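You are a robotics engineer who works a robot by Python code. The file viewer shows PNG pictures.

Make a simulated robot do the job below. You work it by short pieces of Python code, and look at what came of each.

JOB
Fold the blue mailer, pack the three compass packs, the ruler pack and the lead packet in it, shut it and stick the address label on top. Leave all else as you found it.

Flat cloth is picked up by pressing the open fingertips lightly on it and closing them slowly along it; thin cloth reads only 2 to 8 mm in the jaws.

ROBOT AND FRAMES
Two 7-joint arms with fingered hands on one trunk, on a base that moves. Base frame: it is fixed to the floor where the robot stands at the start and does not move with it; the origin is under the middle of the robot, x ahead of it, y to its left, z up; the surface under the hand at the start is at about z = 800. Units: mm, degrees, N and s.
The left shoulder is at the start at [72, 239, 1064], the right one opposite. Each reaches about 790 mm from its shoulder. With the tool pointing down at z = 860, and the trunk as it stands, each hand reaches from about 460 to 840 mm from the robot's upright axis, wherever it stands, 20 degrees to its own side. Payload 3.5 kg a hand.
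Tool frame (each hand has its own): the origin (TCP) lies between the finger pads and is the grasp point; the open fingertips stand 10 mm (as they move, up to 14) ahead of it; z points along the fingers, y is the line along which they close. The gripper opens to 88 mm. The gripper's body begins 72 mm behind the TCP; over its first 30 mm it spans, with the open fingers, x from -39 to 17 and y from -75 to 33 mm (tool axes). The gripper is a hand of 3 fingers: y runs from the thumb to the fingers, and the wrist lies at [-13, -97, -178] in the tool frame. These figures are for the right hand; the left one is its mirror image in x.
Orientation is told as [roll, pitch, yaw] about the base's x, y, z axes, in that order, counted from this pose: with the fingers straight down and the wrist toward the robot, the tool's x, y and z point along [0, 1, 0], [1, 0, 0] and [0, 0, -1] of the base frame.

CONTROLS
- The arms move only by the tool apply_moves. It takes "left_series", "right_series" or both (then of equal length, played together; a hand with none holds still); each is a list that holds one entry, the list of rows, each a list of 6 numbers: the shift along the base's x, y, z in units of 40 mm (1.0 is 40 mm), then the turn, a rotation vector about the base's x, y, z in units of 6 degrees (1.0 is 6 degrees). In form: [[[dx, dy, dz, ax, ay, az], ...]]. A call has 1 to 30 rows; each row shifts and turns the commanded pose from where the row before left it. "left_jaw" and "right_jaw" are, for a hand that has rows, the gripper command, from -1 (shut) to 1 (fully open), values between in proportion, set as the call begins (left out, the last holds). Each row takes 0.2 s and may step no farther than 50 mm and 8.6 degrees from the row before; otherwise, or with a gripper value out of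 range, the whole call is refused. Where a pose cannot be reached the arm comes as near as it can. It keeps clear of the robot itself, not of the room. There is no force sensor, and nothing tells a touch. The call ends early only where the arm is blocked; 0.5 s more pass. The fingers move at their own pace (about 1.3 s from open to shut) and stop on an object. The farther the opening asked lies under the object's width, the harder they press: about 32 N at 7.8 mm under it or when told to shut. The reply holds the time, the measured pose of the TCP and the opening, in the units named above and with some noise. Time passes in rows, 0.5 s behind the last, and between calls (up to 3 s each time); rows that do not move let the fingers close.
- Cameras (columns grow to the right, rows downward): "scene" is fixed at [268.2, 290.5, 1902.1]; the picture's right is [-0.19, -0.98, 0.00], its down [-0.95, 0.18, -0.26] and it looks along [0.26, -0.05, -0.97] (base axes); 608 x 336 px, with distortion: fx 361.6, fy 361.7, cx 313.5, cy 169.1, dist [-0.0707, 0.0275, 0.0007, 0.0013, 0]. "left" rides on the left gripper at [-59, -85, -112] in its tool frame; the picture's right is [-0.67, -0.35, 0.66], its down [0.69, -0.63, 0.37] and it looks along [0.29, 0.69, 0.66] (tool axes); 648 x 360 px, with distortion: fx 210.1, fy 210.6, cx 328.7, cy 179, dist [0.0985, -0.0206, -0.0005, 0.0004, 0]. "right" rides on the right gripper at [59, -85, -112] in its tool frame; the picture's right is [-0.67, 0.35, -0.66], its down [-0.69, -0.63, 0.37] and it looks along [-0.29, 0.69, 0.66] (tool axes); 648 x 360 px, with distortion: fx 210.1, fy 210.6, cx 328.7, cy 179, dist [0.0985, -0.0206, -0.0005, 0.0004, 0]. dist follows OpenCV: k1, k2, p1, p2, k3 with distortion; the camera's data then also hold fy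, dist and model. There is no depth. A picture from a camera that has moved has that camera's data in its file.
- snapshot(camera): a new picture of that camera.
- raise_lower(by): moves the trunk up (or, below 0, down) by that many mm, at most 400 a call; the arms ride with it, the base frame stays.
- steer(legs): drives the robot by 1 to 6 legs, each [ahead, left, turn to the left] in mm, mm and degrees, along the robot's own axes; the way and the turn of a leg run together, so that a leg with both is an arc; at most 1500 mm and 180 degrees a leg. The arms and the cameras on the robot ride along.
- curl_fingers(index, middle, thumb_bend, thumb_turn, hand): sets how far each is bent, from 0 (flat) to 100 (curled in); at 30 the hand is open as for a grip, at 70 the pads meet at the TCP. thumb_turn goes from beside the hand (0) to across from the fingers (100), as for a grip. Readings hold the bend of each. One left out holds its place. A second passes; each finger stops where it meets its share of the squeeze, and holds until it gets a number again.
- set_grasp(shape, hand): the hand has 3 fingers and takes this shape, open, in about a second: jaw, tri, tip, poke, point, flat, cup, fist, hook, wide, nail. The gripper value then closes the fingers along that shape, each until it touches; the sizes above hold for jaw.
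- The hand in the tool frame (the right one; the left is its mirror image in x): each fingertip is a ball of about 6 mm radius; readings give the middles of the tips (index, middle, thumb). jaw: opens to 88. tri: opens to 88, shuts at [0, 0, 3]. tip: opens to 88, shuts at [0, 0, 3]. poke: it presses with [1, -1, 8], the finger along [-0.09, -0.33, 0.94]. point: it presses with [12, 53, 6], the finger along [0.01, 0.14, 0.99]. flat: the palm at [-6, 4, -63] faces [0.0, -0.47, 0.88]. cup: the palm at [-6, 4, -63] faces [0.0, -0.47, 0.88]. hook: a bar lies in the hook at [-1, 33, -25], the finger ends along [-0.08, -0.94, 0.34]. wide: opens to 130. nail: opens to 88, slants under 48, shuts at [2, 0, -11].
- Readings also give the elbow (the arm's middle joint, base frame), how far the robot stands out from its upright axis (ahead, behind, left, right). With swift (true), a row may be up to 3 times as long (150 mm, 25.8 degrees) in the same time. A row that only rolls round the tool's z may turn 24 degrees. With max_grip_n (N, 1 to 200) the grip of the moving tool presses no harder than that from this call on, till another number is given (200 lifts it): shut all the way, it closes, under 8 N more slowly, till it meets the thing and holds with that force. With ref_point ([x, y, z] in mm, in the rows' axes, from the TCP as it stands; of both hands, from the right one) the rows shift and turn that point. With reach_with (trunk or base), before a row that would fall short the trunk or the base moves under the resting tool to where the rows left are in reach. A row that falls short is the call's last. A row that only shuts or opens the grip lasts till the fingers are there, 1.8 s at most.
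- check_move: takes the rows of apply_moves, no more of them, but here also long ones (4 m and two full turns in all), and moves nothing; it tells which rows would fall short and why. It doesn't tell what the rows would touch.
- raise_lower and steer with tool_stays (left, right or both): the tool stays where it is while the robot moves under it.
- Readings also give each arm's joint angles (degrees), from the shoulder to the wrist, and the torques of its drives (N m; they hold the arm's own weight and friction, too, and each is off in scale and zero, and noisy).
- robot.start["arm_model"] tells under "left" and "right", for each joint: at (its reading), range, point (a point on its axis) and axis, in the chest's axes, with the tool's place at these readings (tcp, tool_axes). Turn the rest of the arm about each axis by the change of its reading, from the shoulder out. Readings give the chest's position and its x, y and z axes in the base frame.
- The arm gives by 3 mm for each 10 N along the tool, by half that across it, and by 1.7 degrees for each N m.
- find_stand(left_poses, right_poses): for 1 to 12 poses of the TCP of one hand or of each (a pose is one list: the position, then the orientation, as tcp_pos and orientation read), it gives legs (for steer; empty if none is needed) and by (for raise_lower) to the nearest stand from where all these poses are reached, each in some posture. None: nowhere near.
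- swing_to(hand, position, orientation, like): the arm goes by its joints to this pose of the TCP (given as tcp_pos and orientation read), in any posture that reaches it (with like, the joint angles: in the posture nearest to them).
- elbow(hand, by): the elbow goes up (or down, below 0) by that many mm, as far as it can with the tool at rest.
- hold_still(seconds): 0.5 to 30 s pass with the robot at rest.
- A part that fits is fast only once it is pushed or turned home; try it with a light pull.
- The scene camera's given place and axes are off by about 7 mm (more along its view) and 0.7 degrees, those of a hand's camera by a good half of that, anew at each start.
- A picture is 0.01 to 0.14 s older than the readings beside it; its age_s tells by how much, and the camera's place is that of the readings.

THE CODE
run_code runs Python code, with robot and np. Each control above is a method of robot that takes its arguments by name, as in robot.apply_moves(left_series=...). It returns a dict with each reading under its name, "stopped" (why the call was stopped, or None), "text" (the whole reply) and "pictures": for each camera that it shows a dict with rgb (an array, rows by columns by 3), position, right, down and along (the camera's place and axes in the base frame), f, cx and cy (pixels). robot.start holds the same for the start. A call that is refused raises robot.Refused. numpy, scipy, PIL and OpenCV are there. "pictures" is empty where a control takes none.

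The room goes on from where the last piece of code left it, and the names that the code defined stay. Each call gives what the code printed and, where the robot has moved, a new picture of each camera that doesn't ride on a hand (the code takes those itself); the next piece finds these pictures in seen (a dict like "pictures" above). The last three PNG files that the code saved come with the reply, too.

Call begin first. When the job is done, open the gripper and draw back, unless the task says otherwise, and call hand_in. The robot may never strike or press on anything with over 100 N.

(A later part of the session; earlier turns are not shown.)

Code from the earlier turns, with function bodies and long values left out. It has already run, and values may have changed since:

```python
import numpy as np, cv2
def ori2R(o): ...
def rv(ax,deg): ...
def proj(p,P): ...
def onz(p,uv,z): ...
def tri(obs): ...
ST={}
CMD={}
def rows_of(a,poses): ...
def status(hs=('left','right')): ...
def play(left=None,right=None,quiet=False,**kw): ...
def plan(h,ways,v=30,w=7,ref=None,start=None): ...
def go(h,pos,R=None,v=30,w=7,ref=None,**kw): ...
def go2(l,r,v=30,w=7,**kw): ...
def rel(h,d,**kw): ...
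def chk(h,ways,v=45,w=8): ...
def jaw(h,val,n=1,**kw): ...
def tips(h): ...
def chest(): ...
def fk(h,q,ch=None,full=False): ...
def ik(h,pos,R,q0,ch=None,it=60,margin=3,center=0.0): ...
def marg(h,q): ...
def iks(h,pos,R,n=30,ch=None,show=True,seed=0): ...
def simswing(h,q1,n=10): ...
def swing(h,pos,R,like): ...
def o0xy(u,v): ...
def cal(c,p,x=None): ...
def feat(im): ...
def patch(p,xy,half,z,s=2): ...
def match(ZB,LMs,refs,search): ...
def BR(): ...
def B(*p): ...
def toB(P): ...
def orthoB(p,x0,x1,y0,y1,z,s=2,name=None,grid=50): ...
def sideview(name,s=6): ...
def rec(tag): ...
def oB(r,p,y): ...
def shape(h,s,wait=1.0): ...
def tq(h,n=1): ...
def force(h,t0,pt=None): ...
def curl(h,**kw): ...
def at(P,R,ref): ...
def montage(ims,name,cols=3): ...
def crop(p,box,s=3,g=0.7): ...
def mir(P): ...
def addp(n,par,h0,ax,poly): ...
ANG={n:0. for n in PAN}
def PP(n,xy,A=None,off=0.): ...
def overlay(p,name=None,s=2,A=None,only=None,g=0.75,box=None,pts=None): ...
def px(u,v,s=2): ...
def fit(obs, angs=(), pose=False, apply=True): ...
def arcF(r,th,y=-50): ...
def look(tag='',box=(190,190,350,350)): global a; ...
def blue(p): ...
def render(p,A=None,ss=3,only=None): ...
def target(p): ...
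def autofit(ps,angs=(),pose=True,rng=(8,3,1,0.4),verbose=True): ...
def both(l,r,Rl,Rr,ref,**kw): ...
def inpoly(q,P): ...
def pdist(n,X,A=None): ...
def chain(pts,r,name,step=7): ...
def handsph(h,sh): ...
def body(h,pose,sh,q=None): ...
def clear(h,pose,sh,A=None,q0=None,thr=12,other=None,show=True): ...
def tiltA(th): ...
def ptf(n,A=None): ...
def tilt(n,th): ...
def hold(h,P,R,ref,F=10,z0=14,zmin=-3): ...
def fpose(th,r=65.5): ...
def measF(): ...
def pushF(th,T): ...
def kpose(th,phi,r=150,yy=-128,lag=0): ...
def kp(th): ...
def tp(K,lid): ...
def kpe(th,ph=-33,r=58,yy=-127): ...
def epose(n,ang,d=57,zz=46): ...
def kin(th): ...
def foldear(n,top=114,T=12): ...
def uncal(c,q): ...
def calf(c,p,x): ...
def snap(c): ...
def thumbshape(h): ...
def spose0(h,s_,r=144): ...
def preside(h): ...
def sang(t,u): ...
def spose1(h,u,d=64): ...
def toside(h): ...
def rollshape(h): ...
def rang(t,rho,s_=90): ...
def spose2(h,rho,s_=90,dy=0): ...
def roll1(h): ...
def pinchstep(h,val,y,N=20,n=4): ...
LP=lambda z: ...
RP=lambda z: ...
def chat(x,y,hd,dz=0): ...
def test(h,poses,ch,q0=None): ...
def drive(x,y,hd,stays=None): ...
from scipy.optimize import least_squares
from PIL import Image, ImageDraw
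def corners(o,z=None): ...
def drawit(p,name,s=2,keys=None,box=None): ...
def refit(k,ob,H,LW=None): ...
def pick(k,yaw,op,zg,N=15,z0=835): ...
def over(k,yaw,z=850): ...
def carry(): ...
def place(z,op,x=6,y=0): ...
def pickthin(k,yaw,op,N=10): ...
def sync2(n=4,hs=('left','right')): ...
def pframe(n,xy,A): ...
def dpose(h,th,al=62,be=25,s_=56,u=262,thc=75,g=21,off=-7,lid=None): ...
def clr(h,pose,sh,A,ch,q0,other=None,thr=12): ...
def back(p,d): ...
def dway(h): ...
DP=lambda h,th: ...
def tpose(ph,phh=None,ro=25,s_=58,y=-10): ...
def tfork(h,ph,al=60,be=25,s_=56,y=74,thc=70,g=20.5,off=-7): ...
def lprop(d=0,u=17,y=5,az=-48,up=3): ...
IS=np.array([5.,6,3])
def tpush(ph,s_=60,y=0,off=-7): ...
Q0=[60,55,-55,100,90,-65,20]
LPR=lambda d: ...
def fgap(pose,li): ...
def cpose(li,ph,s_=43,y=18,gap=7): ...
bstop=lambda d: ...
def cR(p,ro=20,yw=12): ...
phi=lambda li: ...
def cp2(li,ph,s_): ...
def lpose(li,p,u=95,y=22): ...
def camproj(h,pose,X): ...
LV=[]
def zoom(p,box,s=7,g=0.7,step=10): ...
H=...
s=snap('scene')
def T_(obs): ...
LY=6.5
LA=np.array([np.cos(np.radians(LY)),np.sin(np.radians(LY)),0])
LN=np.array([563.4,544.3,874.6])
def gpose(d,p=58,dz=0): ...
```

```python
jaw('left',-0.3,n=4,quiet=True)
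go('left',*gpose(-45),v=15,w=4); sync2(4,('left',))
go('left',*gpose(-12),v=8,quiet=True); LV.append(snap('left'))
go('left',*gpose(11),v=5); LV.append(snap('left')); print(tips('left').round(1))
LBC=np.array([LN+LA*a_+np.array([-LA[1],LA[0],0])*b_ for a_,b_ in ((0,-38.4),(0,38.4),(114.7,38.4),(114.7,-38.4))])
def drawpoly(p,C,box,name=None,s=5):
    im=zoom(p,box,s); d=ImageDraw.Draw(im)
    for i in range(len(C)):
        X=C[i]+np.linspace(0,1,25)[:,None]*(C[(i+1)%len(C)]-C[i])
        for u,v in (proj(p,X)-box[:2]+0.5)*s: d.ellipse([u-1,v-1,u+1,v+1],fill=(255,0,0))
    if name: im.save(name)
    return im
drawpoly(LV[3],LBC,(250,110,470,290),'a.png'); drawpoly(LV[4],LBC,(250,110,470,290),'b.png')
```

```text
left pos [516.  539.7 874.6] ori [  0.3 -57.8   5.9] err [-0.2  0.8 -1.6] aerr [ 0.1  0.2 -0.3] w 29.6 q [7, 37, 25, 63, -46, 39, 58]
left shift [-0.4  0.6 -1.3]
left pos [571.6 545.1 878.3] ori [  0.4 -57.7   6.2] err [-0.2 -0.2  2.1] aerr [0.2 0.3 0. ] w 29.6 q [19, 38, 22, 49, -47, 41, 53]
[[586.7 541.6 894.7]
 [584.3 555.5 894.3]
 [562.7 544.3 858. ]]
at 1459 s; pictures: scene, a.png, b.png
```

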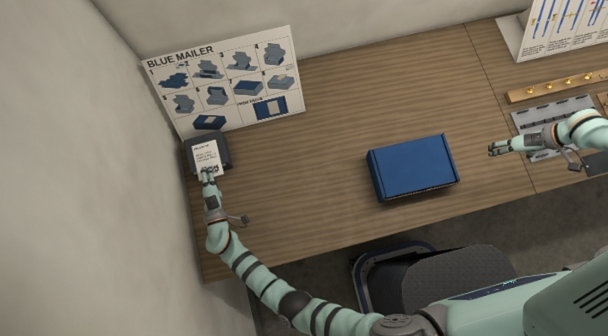

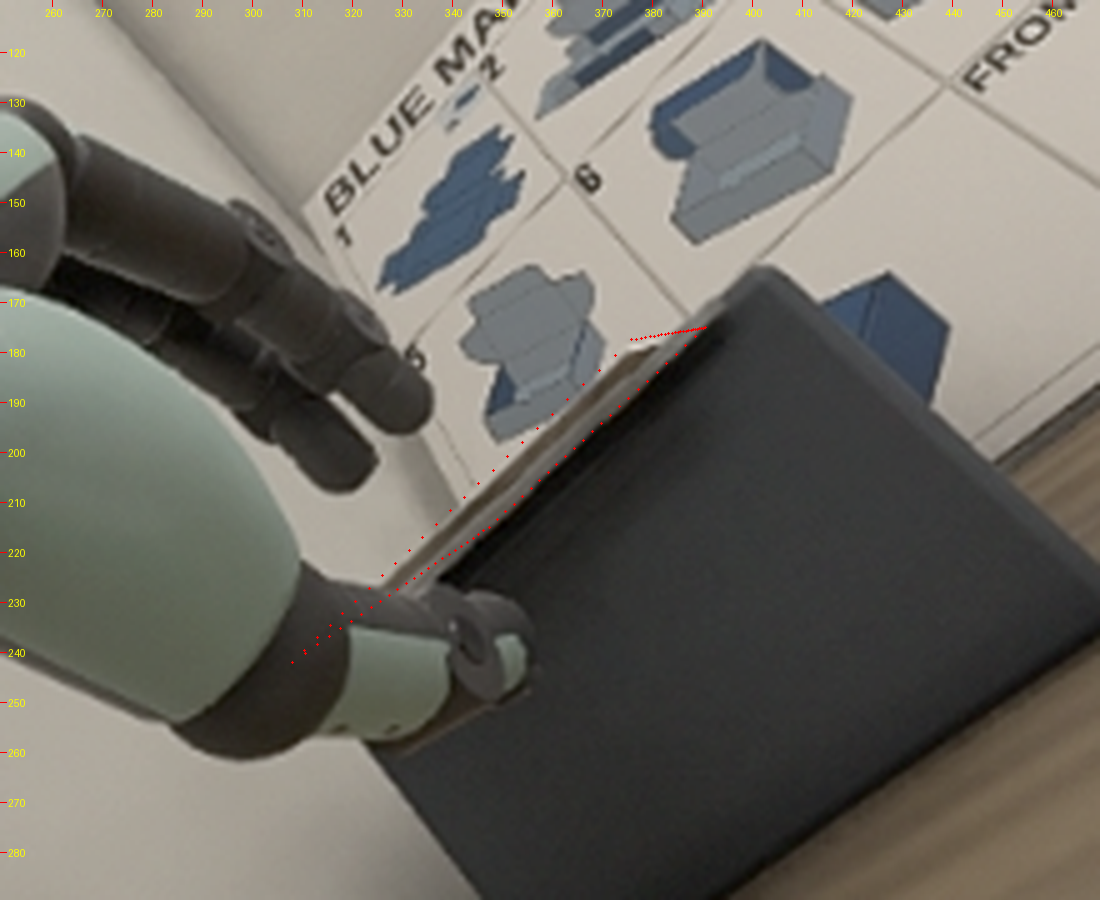

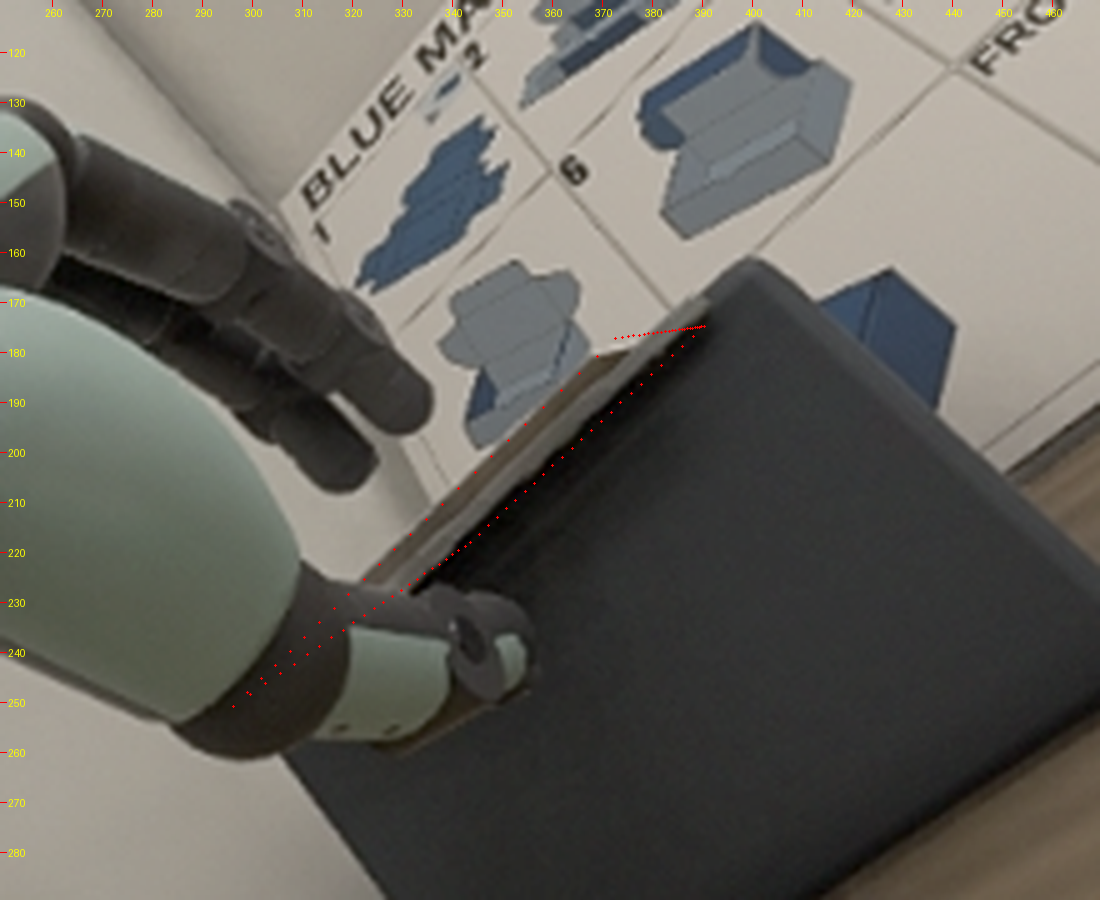

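```python
go('left',*gpose(14,dz=-2),v=2,quiet=True); tl0=tq('left')
play(left=[CMD['left']]*10,left_jaw=-1,max_grip_n=7); print(tips('left').round(1),ST['left_bend'],force('left',tl0))
i1=snap('left')
go('left',CMD['left'][0]+[0,0,6],v=1.5,quiet=True); print(force('left',tl0),ST['left_grip_width']); i2=snap('left')
go('left',CMD['left'][0]+[0,0,10],v=2,quiet=True); print(force('left',tl0),ST['left_grip_width']); i3=snap('left')
montage([zoom(i,(280,110,470,270),3) for i in (i1,i2,i3)],'a.png',3); zoom(snap('scene'),(175,120,245,190),10,0.9).save('b.png')
```

```text
left pos [574.3 545.3 875.7] ori [  0.4 -58.1   6. ] err [-0.5 -0.3  1.5] aerr [ 0.2 -0.1 -0.2] w 0.4 q [20, 38, 23, 47, -47, 42, 52]
[[580.7 542.  877.9]
 [579.2 556.4 879.7]
 [572.8 545.1 869. ]] [70.0, 70.0, 69.0, 100.0] [ 1.  -0.1  2.8]
[ 2.5 -0.1  1. ] 0.4
[ 1.7 -0.1  0.3] 1.6
at 1471 s; pictures: scene, a.png, b.png
```

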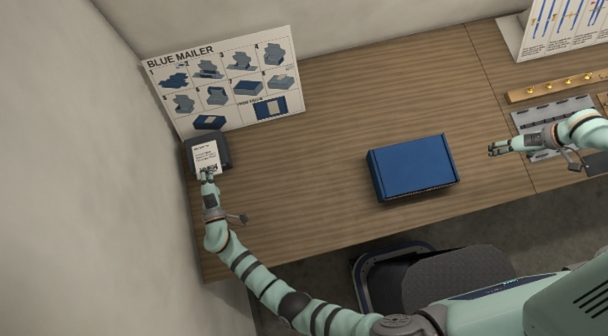

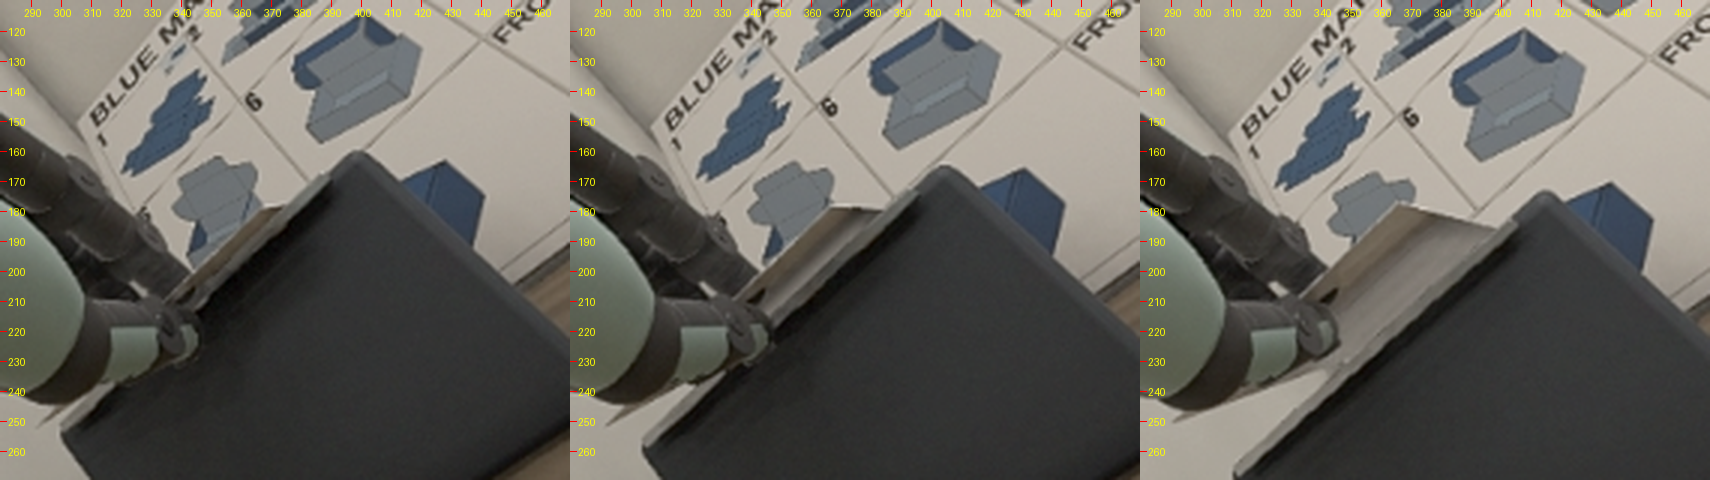

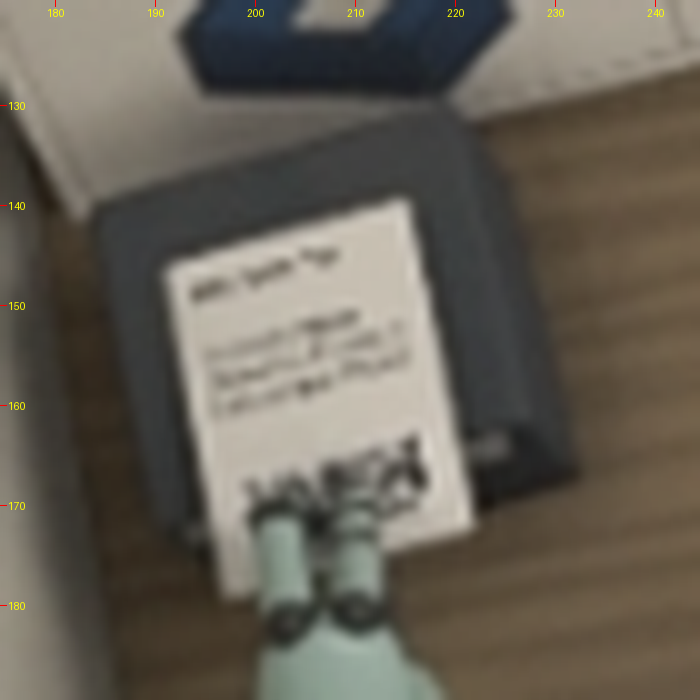

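```python
p0=gpose(14,dz=-2); ims=[]
for h_,dx in ((28,5),(42,9),(56,13),(75,14)):
    go('left',p0[0]+LA*dx+[0,0,h_],v=2.5,quiet=True); f=force('left',tl0); print(h_,f,ST['left_grip_width']); i=snap('left'); ims.append(zoom(i,(270,130,480,330),3))
    if np.linalg.norm(f)>7: break
montage(ims,'a.png',2); zoom(snap('scene'),(175,120,245,190),10,0.9).save('b.png')
```

```text
28 [ 1.  -0.4 -0.1] 0.2
42 [ 1.9 -0.4 -0.5] 0.2
56 [ 2.7 -0.6 -0.6] 0.8
75 [ 2.6 -1.2 -0.9] 0.0
at 1486 s; pictures: scene, a.png, b.png
```

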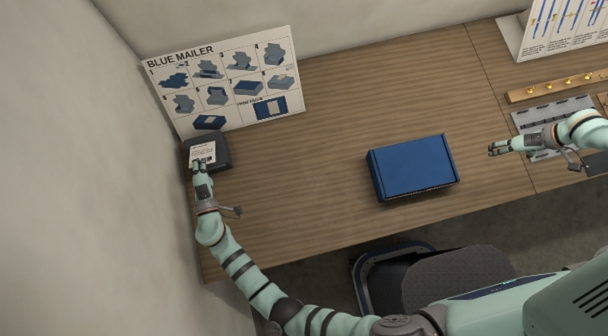

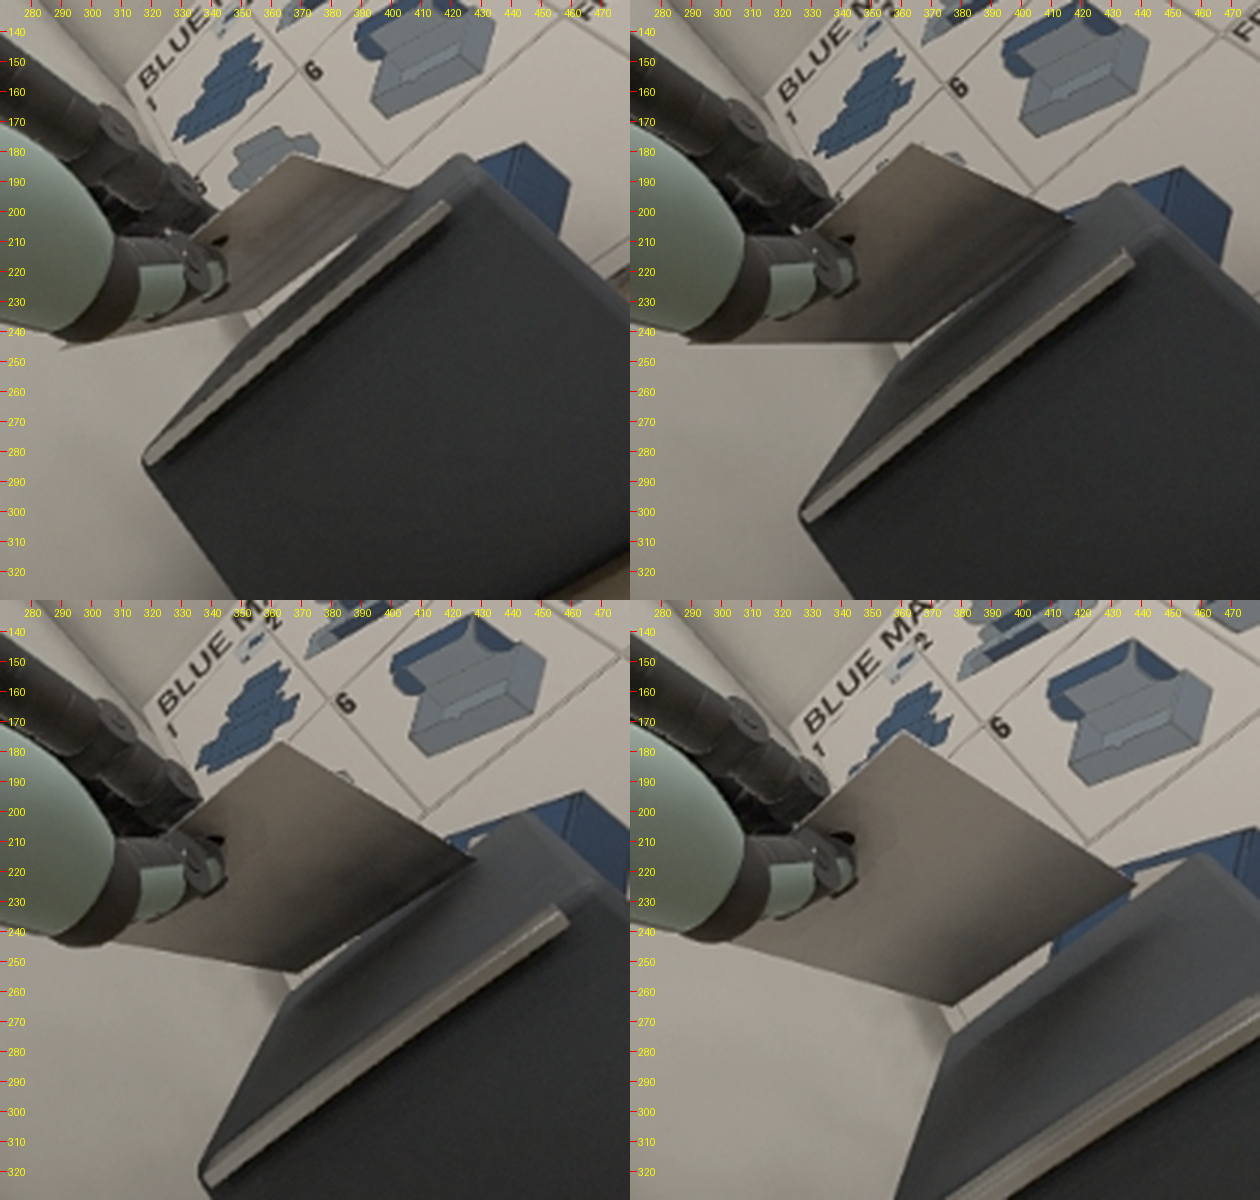

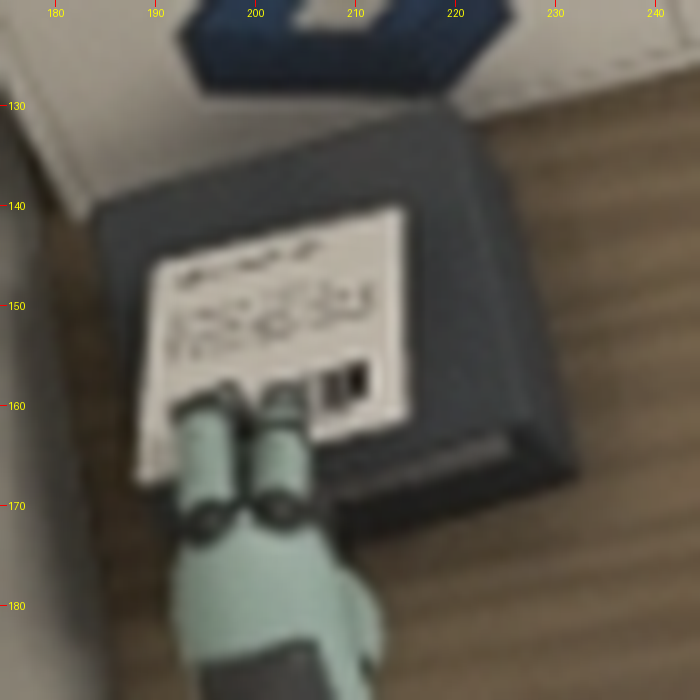

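```python
go('left',[520,470,985],v=12,quiet=True)
go('left',[510,250,1000],ori2R([0,-52,2]),v=20,w=4); print(ST['left_elbow'],ST['left_grip_width'])
drive(-55,-150,2.5); sync2(3)
go('left',B(-55,-20,185),oB(0,-50,0),v=20,w=4); print(ST['left_elbow'],ST['left_grip_width'])
go('right',B(-10,-230,170),oB(0,0,75),right_jaw=-1)
a=snap('left'); b=snap('right'); s=snap('scene')
autofit([b,s],[],rng=(1,0.4))
overlay(a,'a.png',only=['lid','F']); overlay(b,'b.png',only=['lid','F','SR']); zoom(s,(340,110,480,230),7,0.9).save('c.png')
```

```text
left pos [ 510.3  251.9 1001.7] ori [  0.2 -52.    1.6] err [0.3 1.9 1.7] aerr [ 0.1  0.  -0.2] w 0.0 q [0, 59, -14, 131, -15, -46, 92]
[67.5, 410.9, 1025.8] 0.0
None [-50.8, -145.6, 2.5] [497.0, 246.0, 572.0, 586.0]
left pos [ 412.1  177.9 1003.4] ori [  0.3 -52.    0.5] err [0. 0. 0.] aerr [0. 0. 0.] w 0.1 q [0, 59, -14, 131, -15, -46, 92]
right pos [ 335.7 -361.6  991.7] ori [ 0.1  4.9 71.3] err [0. 0. 0.] aerr [0. 0. 0.] w 80.7 q [52, 86, -48, 126, 117, -64, -2]
left shift [ 2.5 -0.5 -1.7]
right shift [ 2.7  2.1 -0.7]
left pos [431.2 -81.1 984.8] ori [  0.3 -50.2   2.1] err [-2.  -0.3 -0.2] aerr [ 0.2 -0.2  0. ] w 0.0 q [24, 15, -45, 120, -24, -80, 80]
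[91.1, 146.8, 906.0] 0.0
right pos [ 486.3 -291.3  968.8] ori [ 0.3  0.4 77.2] err [-0.4 -2.5 -1.2] aerr [-0.3  0.4 -0.1] w 39.4 q [65, 56, -52, 87, 121, -76, -17]
box [488.9 -59.5 800. ] 1.72 d [ 1.6 -1.   0. ] -0.60 {} cost 697->630
at 1506 s; pictures: scene, a.png, b.png, c.png
```

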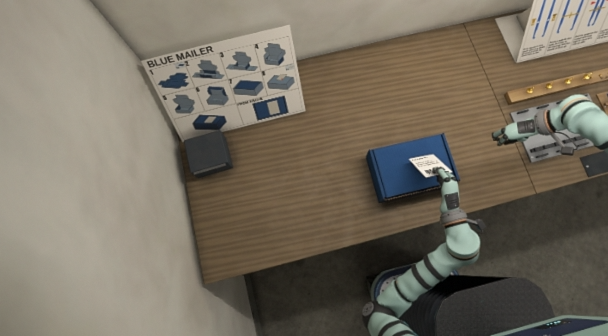

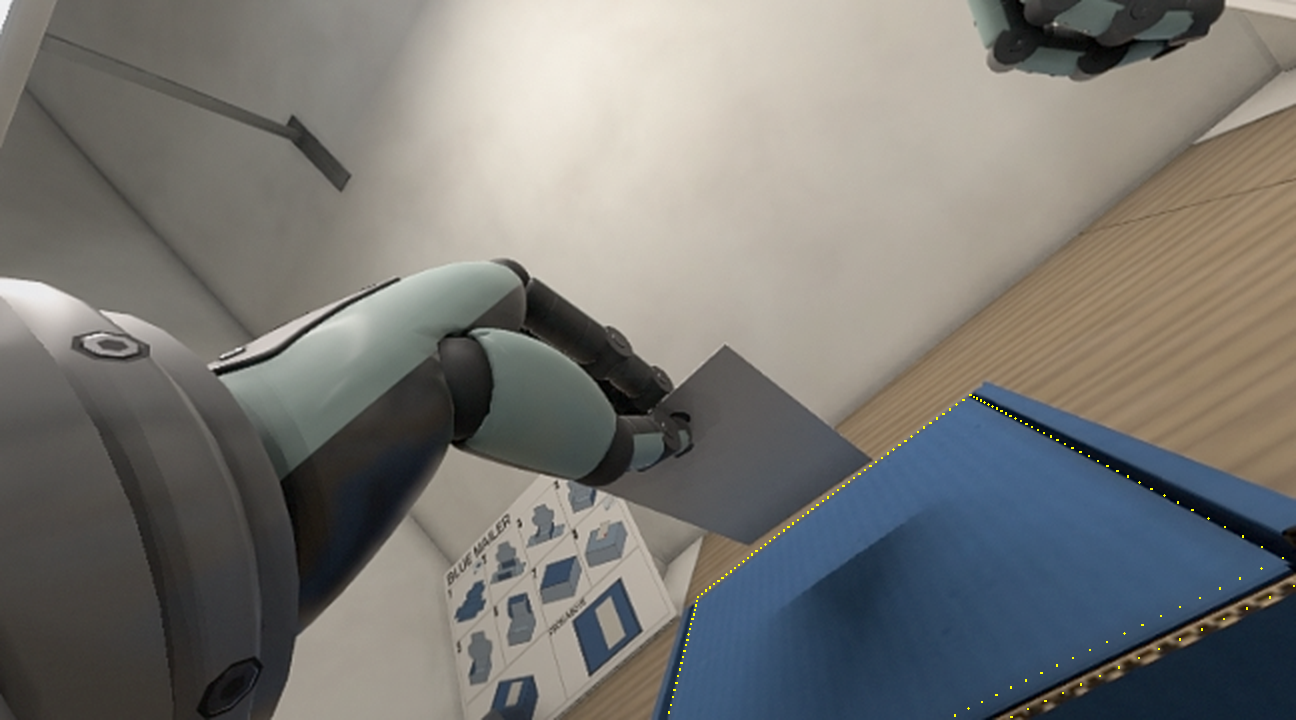

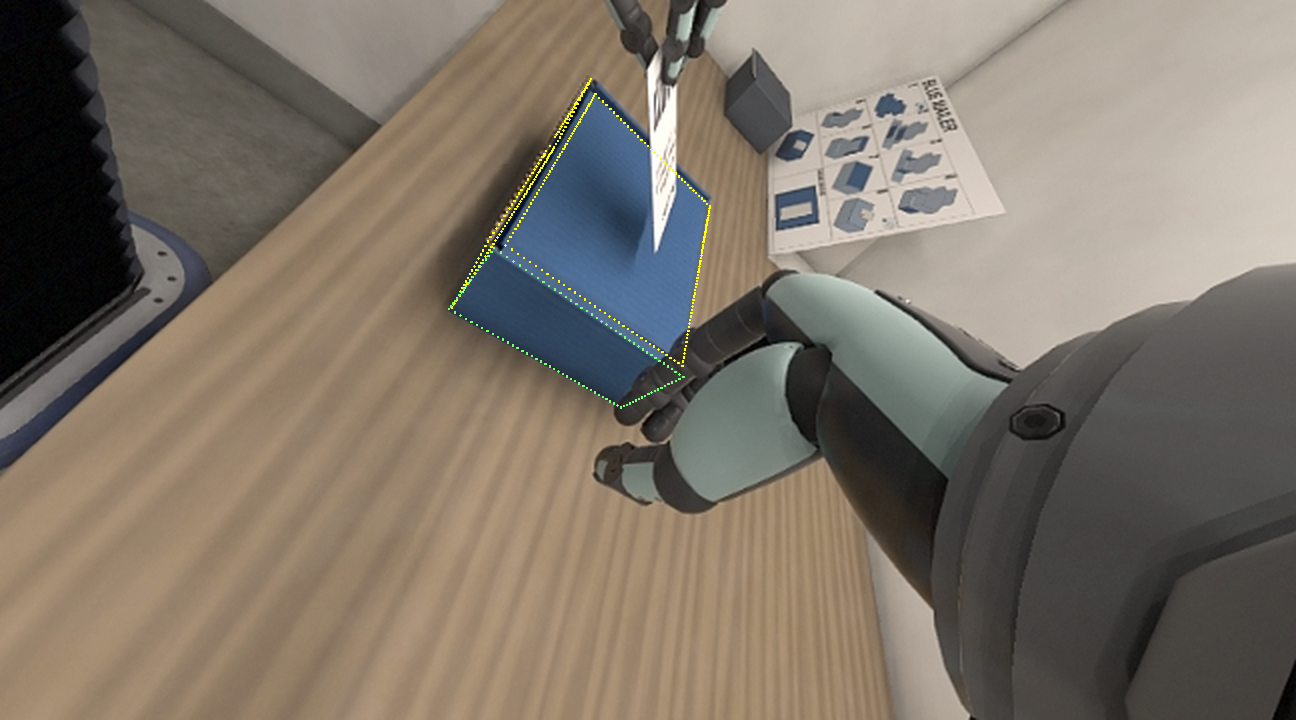

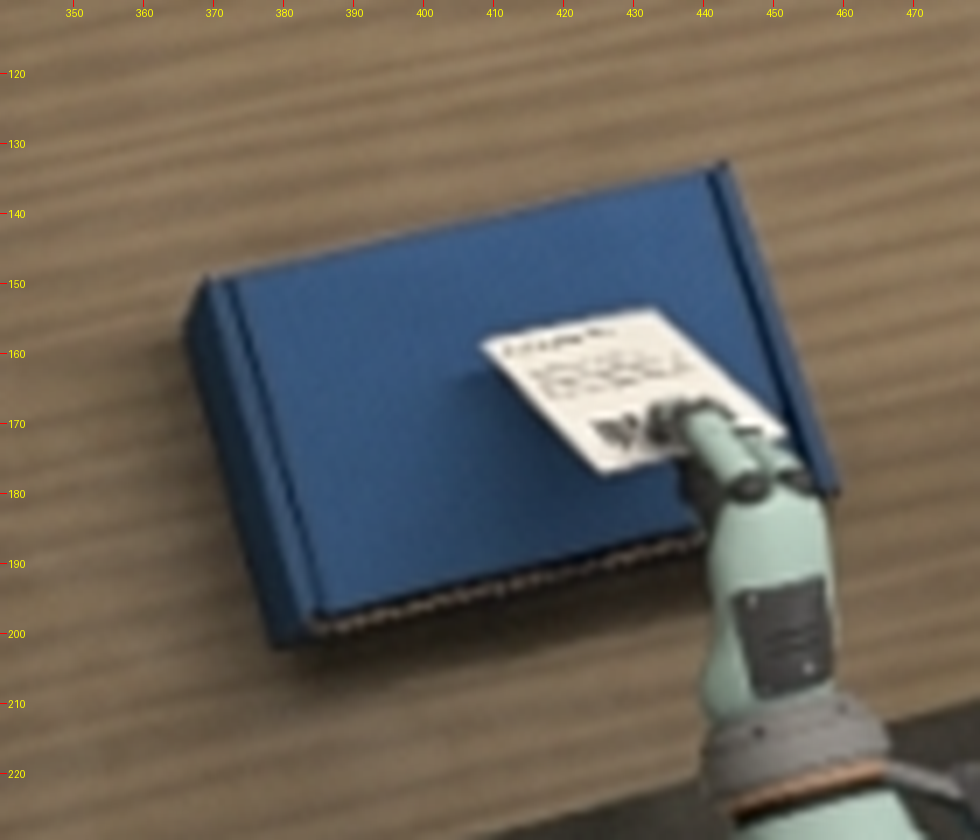

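```python
ANG['lid']=90.5
autofit([a,b,s],['lid','F'],rng=(1,0.4))
LC=np.array([[0,-38.4,0],[0,38.4,0],[114.7,38.4,0],[114.7,-38.4,0]])  # near-right, near-left, far-left, far-right
def labpts(v):
    R=rv([0,0,1],v[5])@rv([0,1,0],v[4])@rv([1,0,0],v[3]); return np.array([B(v[:3]+R@c) for c in LC])
def labfit(obs,v0):
    def res(v):
        C=labpts(v); return np.concatenate([w*(np.ravel(proj(p,C[i][None]))-np.array(uv)) for p,i,uv,w in obs])
    f=least_squares(res,np.array(v0,float)); print(f.x.round(1),f.fun.round(1)); print(toB(labpts(f.x)).round(1)); return f.x
v=labfit([(a,0,px(725,345),1),(a,3,px(872,459),1),(a,2,px(752,544),1),(b,3,px(655,252),1),(b,2,px(677,183),1),(s,2,(407.7,158.4),.5),(s,3,(433,153.4),.5),(s,1,(425.3,177.6),.5),(s,0,(452,171.7),.5)],[-62,-20,190,0,42,0])
print(toB(np.array(ST['left_tcp_pos'])),toB(CMD['left'][0]),toB(tips('left')))
drawpoly(b,labpts(v),(290,10,380,140),'a.png',s=7); overlay(a,'b.png',only=['lid','F','SR','PR'])
```

```text
box [486.9 -59.5 800. ] 2.26 d [-2.  0.  0.] 0.54 {'lid': 90.5, 'F': 89.0} cost 2677->2577
[-67.1 -18.6 191.4   3.3  45.8   1.5] [ 0.  -0.1  0.4 -0.4 -2.8  0.4 -0.  -0.6 -1.6  3.8  0.7  0.2  0.2  0.2  0.6  0.2  0.6  0.4]
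[[-67.7 -57.  189.9]
 [-66.5  19.7 193. ]
 [ 13.4  21.7 110.7]
 [ 12.2 -55.  107.6]]
[-55.6 -19.3 184.3] [-54.5 -19.1 185. ] [[-50.7 -23.9 184.3]
 [-51.8 -10.6 187.2]
 [-56.6 -19.4 179.8]]
at 1506 s; pictures: a.png, b.png
```

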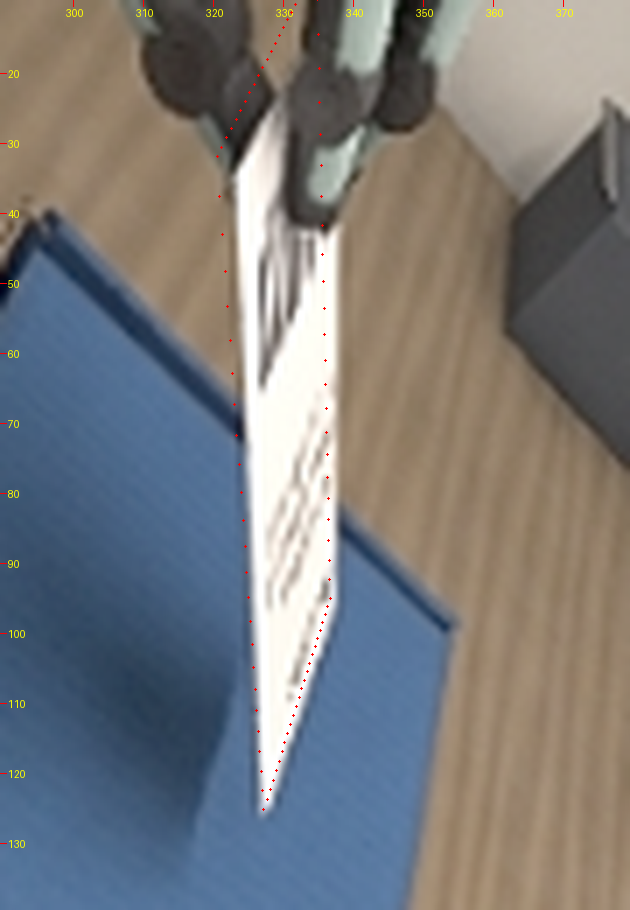

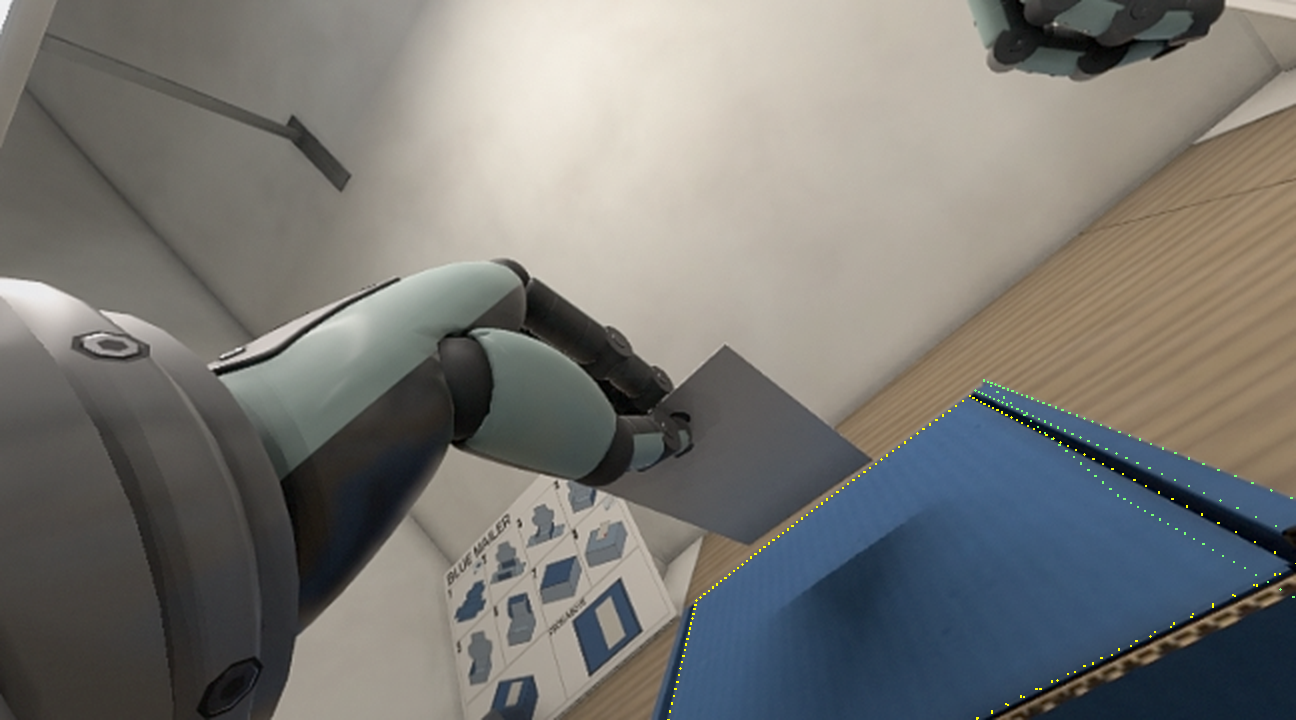

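```python
Lp=toB(np.array(ST['left_tcp_pos'])); C=toB(labpts(v)); far=(C[2]+C[3])/2
RL=CMD['left'][1]; dfar=far-toB(CMD['left'][0]); print(dfar)
PIN=np.array([0,0,3.]); pin=toB(CMD['left'][0]+RL@PIN); Lf=np.linalg.norm((far-pin)[[0,2]]); sig0=np.degrees(np.arctan2(pin[2]-far[2],far[0]-pin[0])); print(Lf,sig0,far[1]-pin[1])
FAR=np.array([57.5,-19.5,80.6])
def lpin(sig,dz=0,p=50): return at(B(FAR+[-Lf*np.cos(np.radians(sig)),-(far[1]-pin[1]),Lf*np.sin(np.radians(sig))+dz]),oB(0,-p,-0.5),PIN)
for sg_ in (sig0,25,8): ql,ol=clr('left',lpin(sg_),'shut',ANG,None,ST['left_joint angles'],thr=12)
RP_=lambda x,y,z:at(B(x,y,z),oB(0,-15,85),np.array([-2,6,3.]))
clr('right',RP_(38,-20,90),'shut',ANG,None,ST['right_joint angles'],other=ol,thr=40)
go('left',*lpin(sig0,10),v=8,quiet=True); go('left',*lpin(sig0,5),v=2)
go('right',B(10,-190,150),oB(0,0,80),right_jaw=-1,max_grip_n=20)
a=snap('left'); b=snap('right'); s=snap('scene')
TG=np.array([B(x,y,80.3) for x,y in ((-57.2,-57.9),(-57.2,18.9),(57.5,18.9),(57.5,-57.9))])
drawpoly(b,TG,(240,10,400,190),'a.png',s=5); drawpoly(a,TG,(280,130,520,330),'b.png',s=4); drawpoly(s,TG,(360,120,470,210),'c.png',s=8)
```

```text
[ 67.3   2.5 -75.8]
98.45254237440983 48.6562391489556 2.457653707236485
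l e0 m35 [27, 16, -44, 109, -26, -72, 84] el [113, 146, 920] ymin -39 {}
l e0 m36 [23, 16, -47, 108, -33, -71, 89] el [87, 150, 910] ymin -39 {}
l e0 m39 [20, 16, -48, 105, -39, -68, 93] el [74, 151, 905] ymin -39 {'thumb-F': 3, 'thumb-lid': 4, 'thumb-T': 6}
r e0 m38 [65, 15, -40, 47, 112, -72, -45] el [284, -372, 1059] ymin -4 {'thumb-K': 34, 'index-K': 39, 'middle-K': 25, 'thumb-lid': 0, 'index-lid': 4, 'thenar-lid': 33, 'middle-lid': 3}
left pos [476.8 -83.6 960.2] ori [  0.3 -50.2   1.5] err [-1.2 -1.7 -1.2] aerr [ 0.2 -0.2 -0. ] w 0.0 q [28, 16, -44, 110, -26, -74, 84]
right pos [ 503.8 -250.5  948.7] ori [ 0.2  0.3 81.9] err [-0.6 -1.5 -1.3] aerr [-0.3  0.2 -0.4] w 0.2 q [67, 47, -53, 78, 120, -77, -22]
at 1510 s; pictures: scene, a.png, b.png, c.png
```

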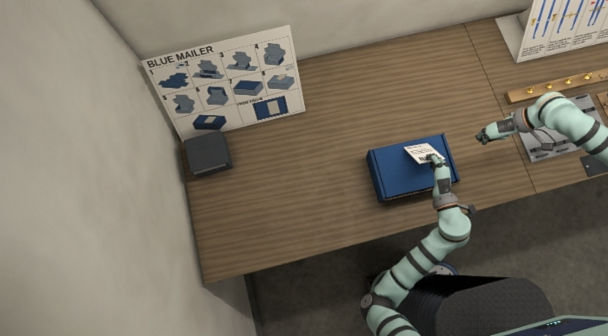

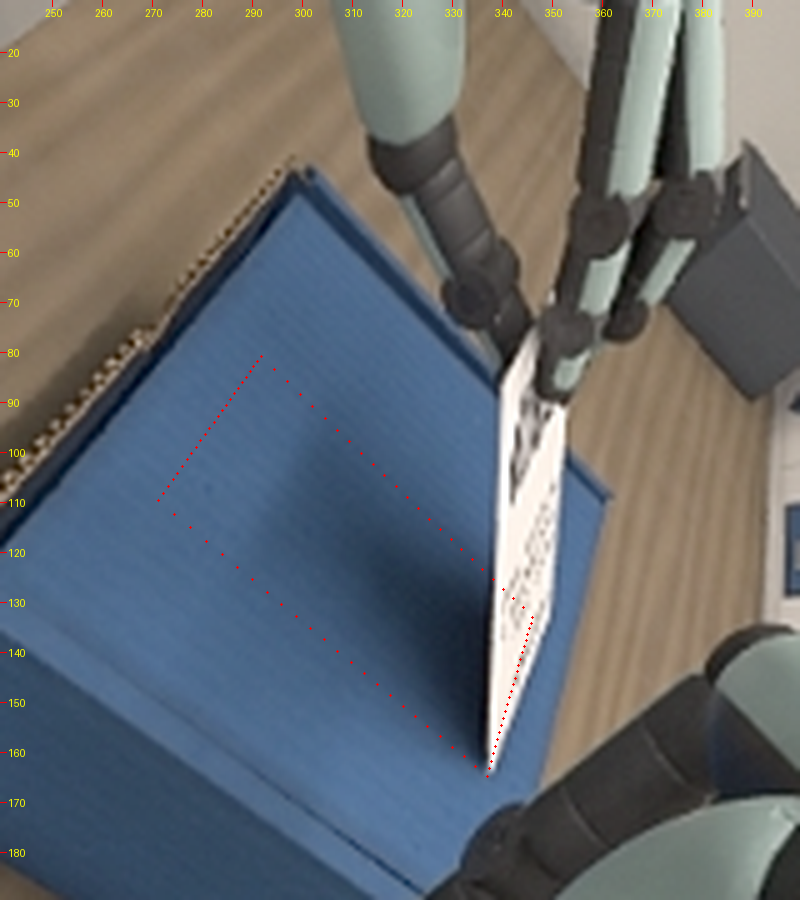

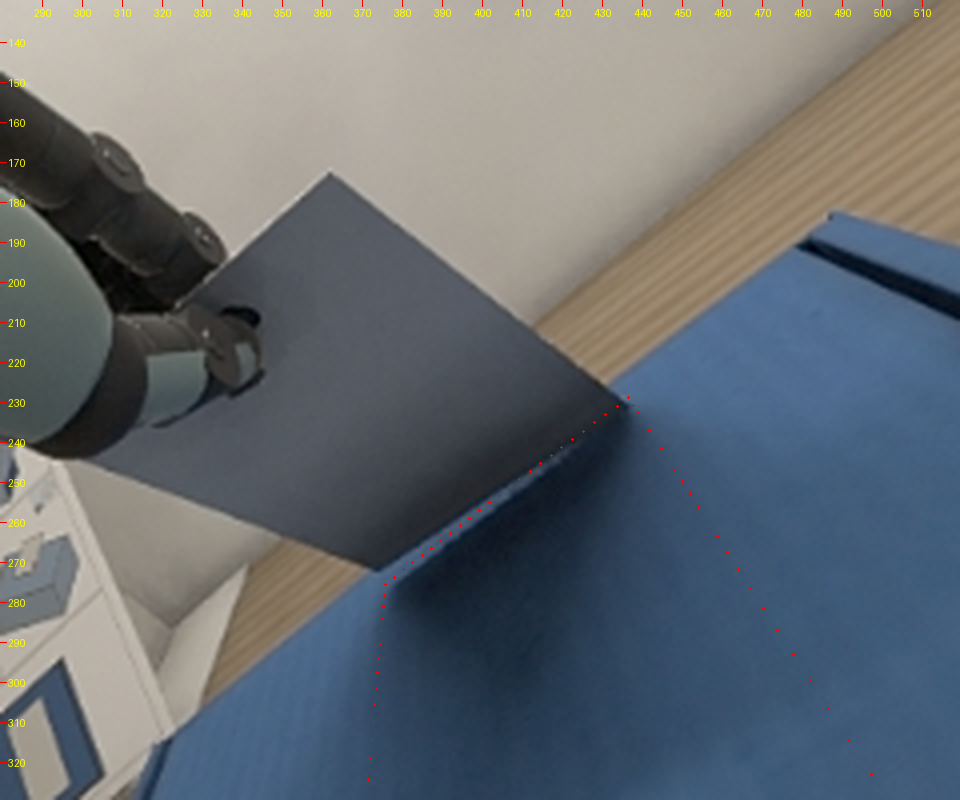

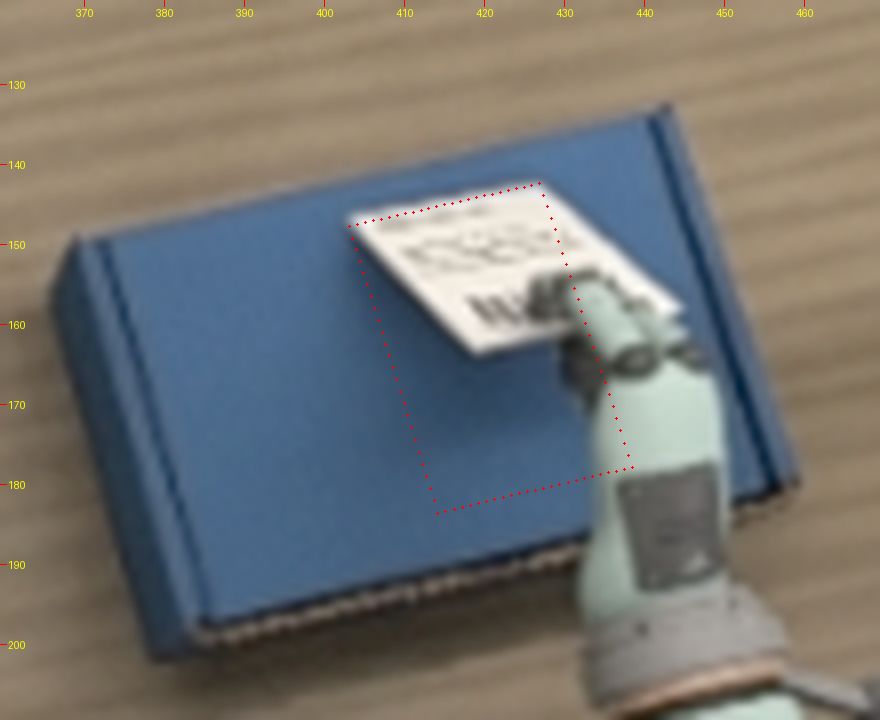

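```python
tl0=tq('left')
play(left=[lpin(sg_,dz) for sg_,dz in zip(np.linspace(sig0-1,28,16),np.linspace(4,1.5,16))],quiet=True); print(force('left',tl0)); s1=snap('scene')
play(left=[lpin(sg_,dz) for sg_,dz in zip(np.linspace(27,9.5,16),np.linspace(1.5,1,16))]); print(force('left',tl0),toB(tips('left')))
a=snap('left'); b=snap('right'); s=snap('scene')
drawpoly(b,TG,(240,10,400,190),'a.png',s=5); drawpoly(a,TG,(280,130,520,330),'b.png',s=4); montage([drawpoly(i,TG,(360,120,470,210),s=6) for i in (s1,s)],'c.png',2)
```

```text
[ 1.3 -0.3  0.6]
left pos [444.6 -83.3 898.7] ori [  0.2 -50.4   1.6] err [-1.3 -0.2 -1.1] aerr [ 0.1 -0.4 -0. ] w 0.0 q [21, 17, -49, 106, -38, -70, 94]
[ 1.8 -0.5  2. ] [[-37.4 -25.7  99. ]
 [-37.6 -13.4 101.6]
 [-45.3 -21.9  92.8]]
at 1517 s; pictures: scene, a.png, b.png, c.png
```

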